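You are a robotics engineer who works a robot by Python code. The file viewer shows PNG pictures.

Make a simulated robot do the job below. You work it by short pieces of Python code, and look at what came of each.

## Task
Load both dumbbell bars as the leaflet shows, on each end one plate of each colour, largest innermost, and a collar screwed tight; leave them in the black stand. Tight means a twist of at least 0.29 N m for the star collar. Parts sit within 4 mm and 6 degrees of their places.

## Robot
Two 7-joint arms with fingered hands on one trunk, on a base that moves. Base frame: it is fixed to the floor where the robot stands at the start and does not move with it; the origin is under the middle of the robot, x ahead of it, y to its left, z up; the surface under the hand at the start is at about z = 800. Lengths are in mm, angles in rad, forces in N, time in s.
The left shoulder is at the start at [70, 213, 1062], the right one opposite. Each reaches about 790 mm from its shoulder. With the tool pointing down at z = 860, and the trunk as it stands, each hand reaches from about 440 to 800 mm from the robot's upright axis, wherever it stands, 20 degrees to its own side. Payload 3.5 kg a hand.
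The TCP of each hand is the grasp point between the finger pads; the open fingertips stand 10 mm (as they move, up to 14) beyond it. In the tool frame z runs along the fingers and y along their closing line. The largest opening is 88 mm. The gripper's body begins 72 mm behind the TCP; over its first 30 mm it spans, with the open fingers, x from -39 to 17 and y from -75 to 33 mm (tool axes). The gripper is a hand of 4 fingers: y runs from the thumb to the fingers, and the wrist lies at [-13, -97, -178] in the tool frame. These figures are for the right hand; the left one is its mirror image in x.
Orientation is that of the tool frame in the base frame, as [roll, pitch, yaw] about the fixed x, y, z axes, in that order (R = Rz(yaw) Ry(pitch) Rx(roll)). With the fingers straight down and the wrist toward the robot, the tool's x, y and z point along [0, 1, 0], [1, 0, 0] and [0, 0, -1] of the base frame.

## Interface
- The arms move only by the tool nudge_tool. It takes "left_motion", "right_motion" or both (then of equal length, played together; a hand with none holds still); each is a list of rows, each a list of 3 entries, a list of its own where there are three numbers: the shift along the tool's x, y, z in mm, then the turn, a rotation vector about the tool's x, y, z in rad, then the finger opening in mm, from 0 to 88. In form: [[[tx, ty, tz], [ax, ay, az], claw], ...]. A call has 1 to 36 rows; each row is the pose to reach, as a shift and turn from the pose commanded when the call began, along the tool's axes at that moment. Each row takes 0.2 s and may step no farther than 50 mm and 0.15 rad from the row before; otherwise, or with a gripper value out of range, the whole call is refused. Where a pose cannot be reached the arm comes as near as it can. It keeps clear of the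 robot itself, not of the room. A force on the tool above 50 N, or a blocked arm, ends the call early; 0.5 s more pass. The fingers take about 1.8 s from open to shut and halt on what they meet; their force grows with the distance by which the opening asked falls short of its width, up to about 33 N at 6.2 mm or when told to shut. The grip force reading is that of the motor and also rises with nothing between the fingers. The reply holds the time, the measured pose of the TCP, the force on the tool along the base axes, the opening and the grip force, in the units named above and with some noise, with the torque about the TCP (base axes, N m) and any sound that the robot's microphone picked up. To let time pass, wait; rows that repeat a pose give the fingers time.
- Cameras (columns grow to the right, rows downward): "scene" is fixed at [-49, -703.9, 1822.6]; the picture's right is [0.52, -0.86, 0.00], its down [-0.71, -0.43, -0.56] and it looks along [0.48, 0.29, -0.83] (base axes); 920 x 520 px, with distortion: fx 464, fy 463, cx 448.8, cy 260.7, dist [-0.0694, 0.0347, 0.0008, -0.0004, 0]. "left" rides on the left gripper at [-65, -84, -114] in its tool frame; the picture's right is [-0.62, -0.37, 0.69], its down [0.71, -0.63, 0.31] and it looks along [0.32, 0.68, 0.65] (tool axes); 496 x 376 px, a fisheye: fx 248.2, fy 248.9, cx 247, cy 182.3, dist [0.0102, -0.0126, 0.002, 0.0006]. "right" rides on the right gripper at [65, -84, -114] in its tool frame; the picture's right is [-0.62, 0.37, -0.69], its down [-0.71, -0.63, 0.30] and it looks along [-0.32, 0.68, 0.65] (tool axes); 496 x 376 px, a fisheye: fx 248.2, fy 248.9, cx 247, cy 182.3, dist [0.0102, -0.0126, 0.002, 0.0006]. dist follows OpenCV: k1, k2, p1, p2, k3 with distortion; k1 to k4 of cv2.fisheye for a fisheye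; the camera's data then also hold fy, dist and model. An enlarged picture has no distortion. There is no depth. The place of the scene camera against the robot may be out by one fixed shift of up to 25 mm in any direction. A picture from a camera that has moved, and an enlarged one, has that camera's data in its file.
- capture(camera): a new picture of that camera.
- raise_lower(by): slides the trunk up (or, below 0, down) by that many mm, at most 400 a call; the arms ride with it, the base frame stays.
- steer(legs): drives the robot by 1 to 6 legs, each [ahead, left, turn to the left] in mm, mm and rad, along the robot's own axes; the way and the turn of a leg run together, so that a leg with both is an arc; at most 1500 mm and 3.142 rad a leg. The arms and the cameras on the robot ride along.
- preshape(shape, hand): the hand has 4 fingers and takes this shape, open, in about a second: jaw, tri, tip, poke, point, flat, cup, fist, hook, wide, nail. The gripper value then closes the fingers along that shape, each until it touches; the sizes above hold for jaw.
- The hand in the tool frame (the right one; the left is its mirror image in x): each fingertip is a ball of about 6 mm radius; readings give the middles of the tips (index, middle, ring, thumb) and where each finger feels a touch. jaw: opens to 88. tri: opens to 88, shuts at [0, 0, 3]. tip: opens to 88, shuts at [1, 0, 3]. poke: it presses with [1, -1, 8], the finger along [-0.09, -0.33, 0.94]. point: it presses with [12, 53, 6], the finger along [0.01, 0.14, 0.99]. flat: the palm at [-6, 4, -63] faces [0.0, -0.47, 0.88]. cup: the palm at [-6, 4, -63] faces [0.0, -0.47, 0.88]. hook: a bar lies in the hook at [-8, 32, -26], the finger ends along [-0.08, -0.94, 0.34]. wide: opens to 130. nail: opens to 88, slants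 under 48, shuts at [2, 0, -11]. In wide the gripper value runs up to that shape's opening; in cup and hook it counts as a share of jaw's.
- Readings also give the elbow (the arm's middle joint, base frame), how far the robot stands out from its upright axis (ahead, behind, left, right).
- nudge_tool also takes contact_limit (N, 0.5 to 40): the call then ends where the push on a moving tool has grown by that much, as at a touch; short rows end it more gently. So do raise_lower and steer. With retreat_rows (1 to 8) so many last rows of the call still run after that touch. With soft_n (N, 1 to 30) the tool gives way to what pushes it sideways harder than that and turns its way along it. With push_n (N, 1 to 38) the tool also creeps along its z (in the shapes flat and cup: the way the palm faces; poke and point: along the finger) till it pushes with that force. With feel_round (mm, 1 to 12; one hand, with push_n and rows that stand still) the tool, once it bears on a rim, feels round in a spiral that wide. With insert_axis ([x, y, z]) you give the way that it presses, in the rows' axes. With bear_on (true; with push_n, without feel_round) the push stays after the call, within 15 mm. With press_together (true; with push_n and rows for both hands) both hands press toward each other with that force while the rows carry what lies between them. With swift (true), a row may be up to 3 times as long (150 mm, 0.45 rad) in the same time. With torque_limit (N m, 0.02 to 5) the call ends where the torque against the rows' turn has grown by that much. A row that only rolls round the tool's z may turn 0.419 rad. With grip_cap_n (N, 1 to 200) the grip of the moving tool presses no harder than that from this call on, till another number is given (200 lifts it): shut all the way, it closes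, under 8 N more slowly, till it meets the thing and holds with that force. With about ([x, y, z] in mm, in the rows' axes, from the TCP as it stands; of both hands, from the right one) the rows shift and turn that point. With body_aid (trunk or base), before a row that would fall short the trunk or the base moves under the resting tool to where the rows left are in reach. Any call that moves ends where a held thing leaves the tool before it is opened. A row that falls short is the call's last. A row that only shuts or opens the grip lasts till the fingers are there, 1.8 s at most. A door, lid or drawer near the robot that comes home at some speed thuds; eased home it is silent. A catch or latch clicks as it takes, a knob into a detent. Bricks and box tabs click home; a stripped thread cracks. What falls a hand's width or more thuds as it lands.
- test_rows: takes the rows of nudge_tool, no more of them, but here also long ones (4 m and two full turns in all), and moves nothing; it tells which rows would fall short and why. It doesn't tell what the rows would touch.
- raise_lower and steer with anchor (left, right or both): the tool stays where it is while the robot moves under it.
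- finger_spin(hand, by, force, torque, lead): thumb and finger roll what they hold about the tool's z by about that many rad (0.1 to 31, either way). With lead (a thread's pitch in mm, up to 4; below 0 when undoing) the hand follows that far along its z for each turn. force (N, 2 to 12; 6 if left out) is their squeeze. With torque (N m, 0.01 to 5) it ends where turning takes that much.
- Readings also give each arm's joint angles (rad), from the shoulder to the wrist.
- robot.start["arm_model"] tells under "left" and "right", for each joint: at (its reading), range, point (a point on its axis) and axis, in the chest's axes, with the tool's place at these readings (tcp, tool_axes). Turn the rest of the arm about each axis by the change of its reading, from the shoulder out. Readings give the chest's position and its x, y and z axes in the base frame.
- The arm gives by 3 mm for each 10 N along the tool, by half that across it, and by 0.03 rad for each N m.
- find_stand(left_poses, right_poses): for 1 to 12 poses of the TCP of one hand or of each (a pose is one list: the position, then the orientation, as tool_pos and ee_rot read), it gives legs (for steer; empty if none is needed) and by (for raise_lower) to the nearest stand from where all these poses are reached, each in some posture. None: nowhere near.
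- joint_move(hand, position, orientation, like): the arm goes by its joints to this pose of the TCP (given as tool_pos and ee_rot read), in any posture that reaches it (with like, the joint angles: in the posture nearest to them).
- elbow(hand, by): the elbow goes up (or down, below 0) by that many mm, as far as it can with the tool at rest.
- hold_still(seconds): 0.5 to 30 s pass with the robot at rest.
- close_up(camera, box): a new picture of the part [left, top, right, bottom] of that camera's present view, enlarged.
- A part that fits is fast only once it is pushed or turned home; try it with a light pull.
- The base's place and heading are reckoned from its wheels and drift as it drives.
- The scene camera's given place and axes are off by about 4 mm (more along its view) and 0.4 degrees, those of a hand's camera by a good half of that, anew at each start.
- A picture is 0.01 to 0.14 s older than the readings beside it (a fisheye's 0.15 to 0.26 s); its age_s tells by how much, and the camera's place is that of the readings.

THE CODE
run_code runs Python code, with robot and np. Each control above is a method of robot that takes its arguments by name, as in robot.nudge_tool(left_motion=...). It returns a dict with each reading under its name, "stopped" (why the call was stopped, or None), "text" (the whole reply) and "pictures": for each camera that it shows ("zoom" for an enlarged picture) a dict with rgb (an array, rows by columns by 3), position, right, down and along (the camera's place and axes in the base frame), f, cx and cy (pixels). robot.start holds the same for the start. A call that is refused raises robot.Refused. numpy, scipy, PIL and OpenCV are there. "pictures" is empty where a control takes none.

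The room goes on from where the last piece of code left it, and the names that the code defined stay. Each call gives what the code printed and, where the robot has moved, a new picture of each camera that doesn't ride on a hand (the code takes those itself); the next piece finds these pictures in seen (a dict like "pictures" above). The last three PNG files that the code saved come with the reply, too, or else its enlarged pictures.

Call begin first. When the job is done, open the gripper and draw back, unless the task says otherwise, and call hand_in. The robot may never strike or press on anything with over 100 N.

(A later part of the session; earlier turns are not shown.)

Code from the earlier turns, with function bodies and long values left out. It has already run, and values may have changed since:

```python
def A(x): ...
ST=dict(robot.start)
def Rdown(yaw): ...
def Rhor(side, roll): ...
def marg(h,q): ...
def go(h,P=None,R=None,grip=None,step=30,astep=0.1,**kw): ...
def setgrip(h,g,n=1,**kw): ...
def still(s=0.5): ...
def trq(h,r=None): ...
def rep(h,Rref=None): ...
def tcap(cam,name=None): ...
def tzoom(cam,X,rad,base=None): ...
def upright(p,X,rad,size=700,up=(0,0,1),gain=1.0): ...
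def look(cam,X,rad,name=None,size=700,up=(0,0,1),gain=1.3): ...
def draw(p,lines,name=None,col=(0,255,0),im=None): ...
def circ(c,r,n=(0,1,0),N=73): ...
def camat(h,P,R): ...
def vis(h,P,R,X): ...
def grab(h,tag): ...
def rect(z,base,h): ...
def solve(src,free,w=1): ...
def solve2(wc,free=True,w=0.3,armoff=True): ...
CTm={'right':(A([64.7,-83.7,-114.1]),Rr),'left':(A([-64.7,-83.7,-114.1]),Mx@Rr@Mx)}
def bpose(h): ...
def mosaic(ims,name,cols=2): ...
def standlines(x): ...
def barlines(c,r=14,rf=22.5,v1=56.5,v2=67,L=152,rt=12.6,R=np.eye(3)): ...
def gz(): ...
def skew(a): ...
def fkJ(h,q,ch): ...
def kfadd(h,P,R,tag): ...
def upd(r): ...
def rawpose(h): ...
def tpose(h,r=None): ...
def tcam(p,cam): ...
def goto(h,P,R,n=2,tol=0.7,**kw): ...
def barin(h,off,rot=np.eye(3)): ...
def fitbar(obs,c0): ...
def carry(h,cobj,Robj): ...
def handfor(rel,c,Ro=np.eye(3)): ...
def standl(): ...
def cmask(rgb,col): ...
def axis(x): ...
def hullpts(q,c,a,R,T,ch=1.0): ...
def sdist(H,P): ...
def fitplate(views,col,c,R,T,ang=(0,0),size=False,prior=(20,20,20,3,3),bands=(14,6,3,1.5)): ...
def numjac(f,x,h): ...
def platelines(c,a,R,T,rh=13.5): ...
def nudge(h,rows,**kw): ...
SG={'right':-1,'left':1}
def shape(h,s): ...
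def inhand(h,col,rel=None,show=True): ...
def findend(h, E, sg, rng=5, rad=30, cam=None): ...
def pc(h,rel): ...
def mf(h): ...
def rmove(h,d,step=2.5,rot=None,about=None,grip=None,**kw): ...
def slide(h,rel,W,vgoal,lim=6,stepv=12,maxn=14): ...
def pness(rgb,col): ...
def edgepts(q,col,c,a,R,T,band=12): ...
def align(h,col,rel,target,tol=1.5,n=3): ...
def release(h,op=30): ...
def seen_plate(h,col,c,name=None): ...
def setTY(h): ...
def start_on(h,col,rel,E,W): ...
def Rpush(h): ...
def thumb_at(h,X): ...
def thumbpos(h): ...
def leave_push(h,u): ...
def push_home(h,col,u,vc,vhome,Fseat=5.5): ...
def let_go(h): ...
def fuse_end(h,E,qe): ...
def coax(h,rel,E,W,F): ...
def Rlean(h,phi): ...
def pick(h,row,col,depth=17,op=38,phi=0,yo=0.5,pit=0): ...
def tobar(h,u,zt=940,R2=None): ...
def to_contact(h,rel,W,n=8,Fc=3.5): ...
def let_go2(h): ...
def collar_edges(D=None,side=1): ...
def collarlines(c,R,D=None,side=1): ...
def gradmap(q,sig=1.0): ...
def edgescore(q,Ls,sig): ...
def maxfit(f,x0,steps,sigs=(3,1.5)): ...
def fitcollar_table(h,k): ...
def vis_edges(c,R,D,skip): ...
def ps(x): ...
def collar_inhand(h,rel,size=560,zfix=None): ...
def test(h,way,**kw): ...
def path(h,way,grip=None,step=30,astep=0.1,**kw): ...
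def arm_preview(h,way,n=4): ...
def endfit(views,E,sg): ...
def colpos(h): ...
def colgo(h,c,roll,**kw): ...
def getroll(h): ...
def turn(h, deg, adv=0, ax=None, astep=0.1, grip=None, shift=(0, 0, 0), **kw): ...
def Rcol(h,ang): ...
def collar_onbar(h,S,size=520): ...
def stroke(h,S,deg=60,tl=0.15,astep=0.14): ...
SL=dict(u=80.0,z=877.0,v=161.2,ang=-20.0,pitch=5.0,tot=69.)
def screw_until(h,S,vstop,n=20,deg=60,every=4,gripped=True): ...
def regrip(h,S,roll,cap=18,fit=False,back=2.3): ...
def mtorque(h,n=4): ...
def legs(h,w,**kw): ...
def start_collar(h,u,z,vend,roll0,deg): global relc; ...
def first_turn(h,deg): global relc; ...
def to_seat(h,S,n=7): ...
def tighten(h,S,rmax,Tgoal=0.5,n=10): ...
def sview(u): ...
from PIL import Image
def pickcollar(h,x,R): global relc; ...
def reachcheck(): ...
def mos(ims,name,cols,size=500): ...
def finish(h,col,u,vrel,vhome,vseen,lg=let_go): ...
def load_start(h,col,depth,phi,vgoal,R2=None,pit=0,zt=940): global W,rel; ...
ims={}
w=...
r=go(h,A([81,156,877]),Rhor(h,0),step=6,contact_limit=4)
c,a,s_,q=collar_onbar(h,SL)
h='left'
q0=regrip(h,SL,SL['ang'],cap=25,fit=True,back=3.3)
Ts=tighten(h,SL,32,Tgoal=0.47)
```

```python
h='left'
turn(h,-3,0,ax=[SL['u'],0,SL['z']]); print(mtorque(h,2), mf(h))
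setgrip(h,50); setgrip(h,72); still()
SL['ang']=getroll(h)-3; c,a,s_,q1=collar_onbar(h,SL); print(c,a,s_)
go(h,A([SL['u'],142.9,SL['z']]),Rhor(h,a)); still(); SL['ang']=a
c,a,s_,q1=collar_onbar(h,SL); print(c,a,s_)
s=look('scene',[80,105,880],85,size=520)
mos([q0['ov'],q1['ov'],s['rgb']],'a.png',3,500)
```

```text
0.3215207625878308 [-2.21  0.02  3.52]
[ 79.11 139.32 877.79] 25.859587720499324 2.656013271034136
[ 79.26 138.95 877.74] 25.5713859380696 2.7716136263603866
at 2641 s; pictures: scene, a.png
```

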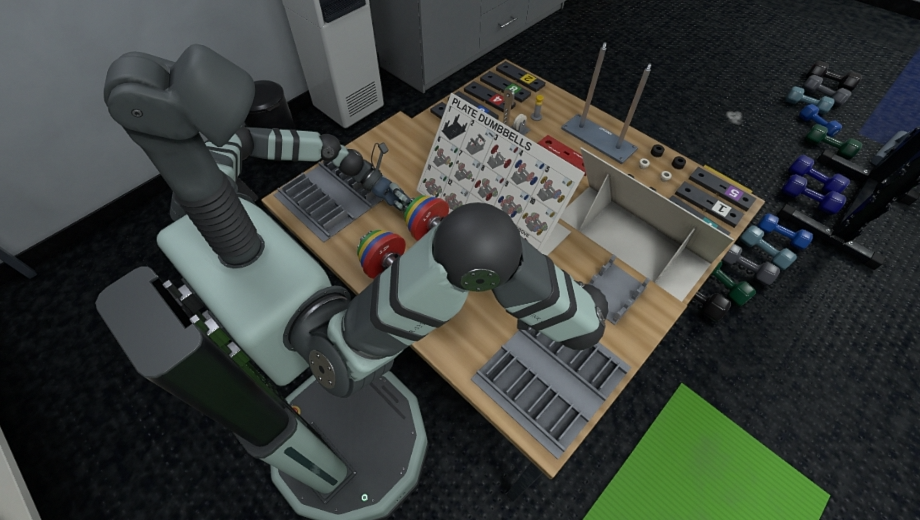

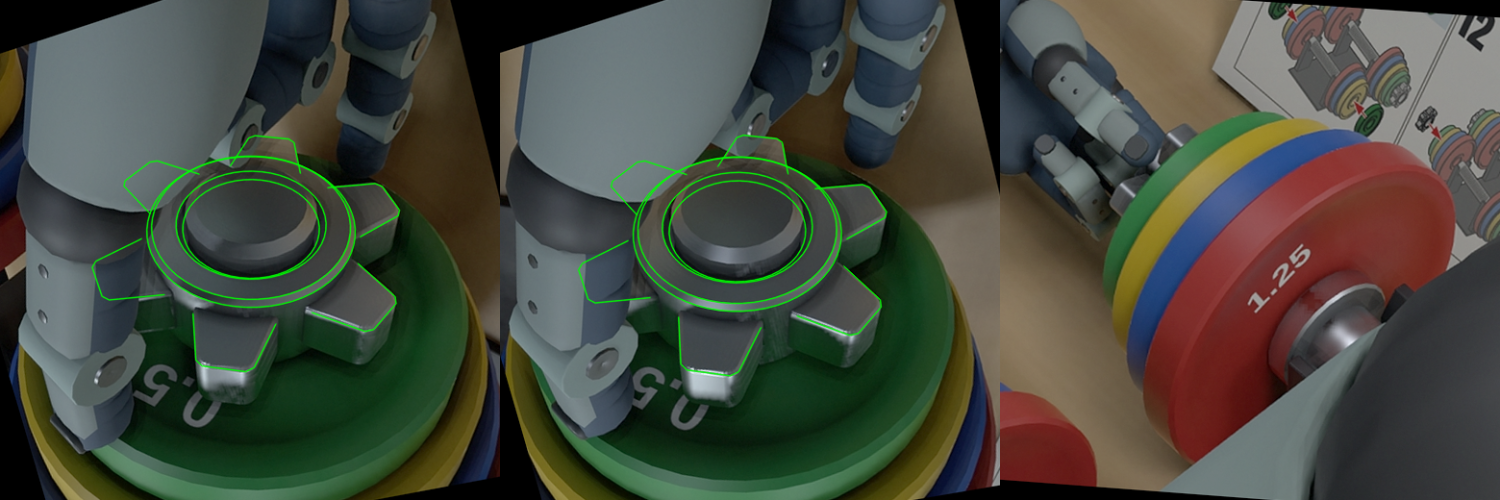

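```python
h='left'
r=rmove(h,[0,45,0],step=9); print(r['stopped'],mf(h))
legs(h,[([81,230,950],Rhor(h,25)),([50,300,1040],Rhor(h,30)),([0,420,1070],Rdown(-50))])
legs('right',[([-40,-450,1060],Rdown(60)),([-110,-500,1070],Rhor('right',-30))])
setgrip('left',88); setgrip('right',88); still()
print(tpose('left')[0],tpose('right')[0],mf('left'),mf('right'),ST['left_finger_gap'],ST['right_finger_gap'])
s=look('scene',[0,0,870],230,'a.png',size=900)
Image.fromarray(robot.start['pictures']['scene']['rgb']).save('b.png')
```

```text
None [-0.23 -0.05 -0.06]
[  -0.63  419.97 1069.01] [-108.61 -500.13 1069.34] [ 0.04  0.07 -0.21] [-0.25  0.25  0.27] 82.0 84.3
at 2666 s; pictures: scene, a.png, b.png
```

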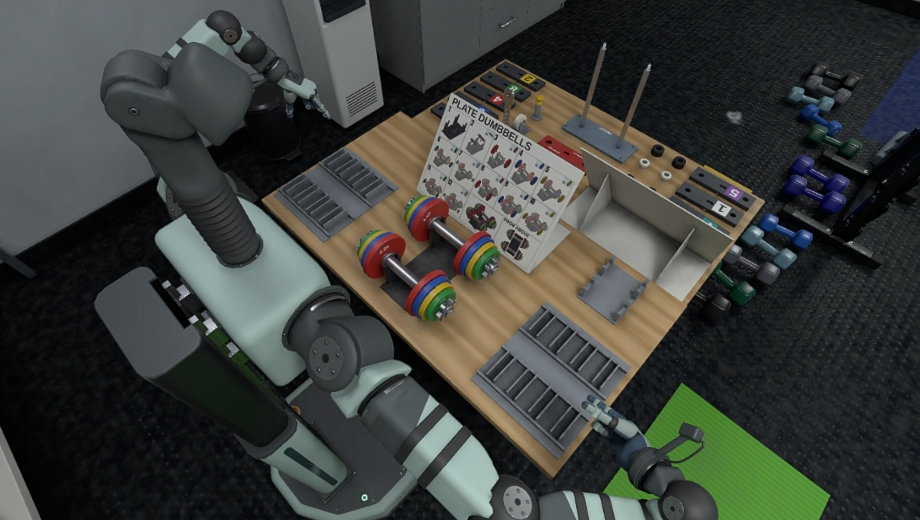

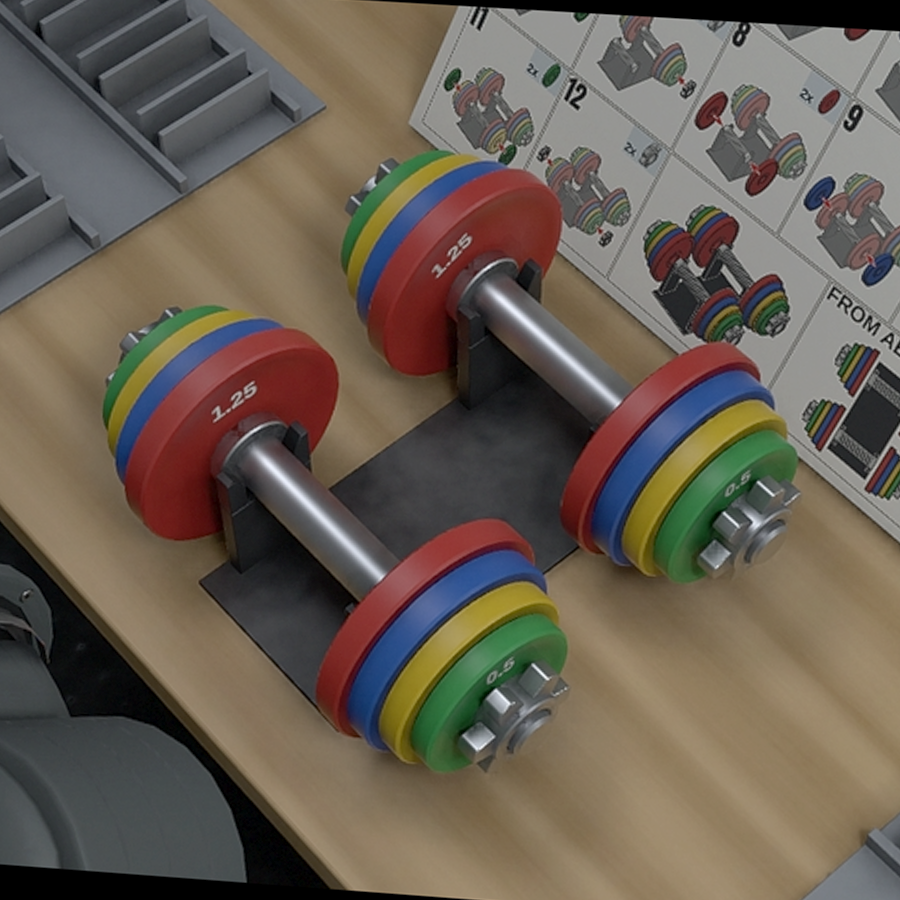

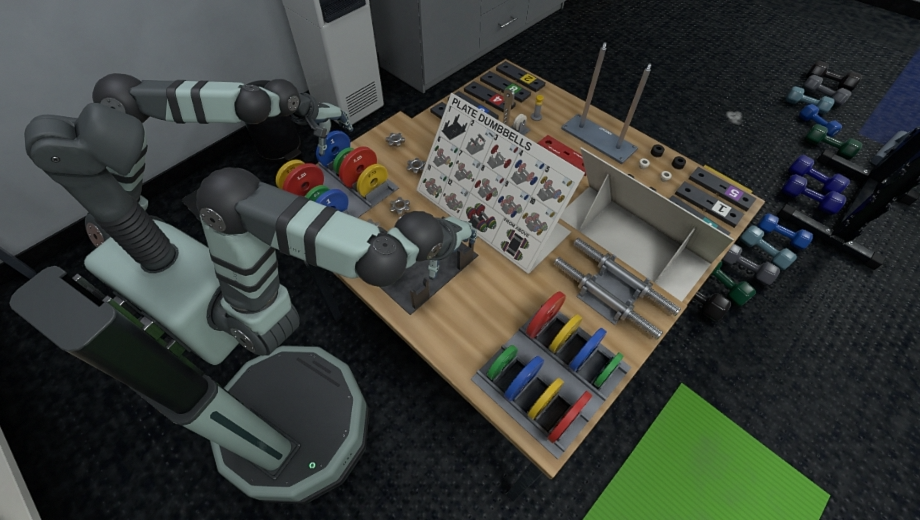

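Request:
hand_in()

```text
Handed in.
```

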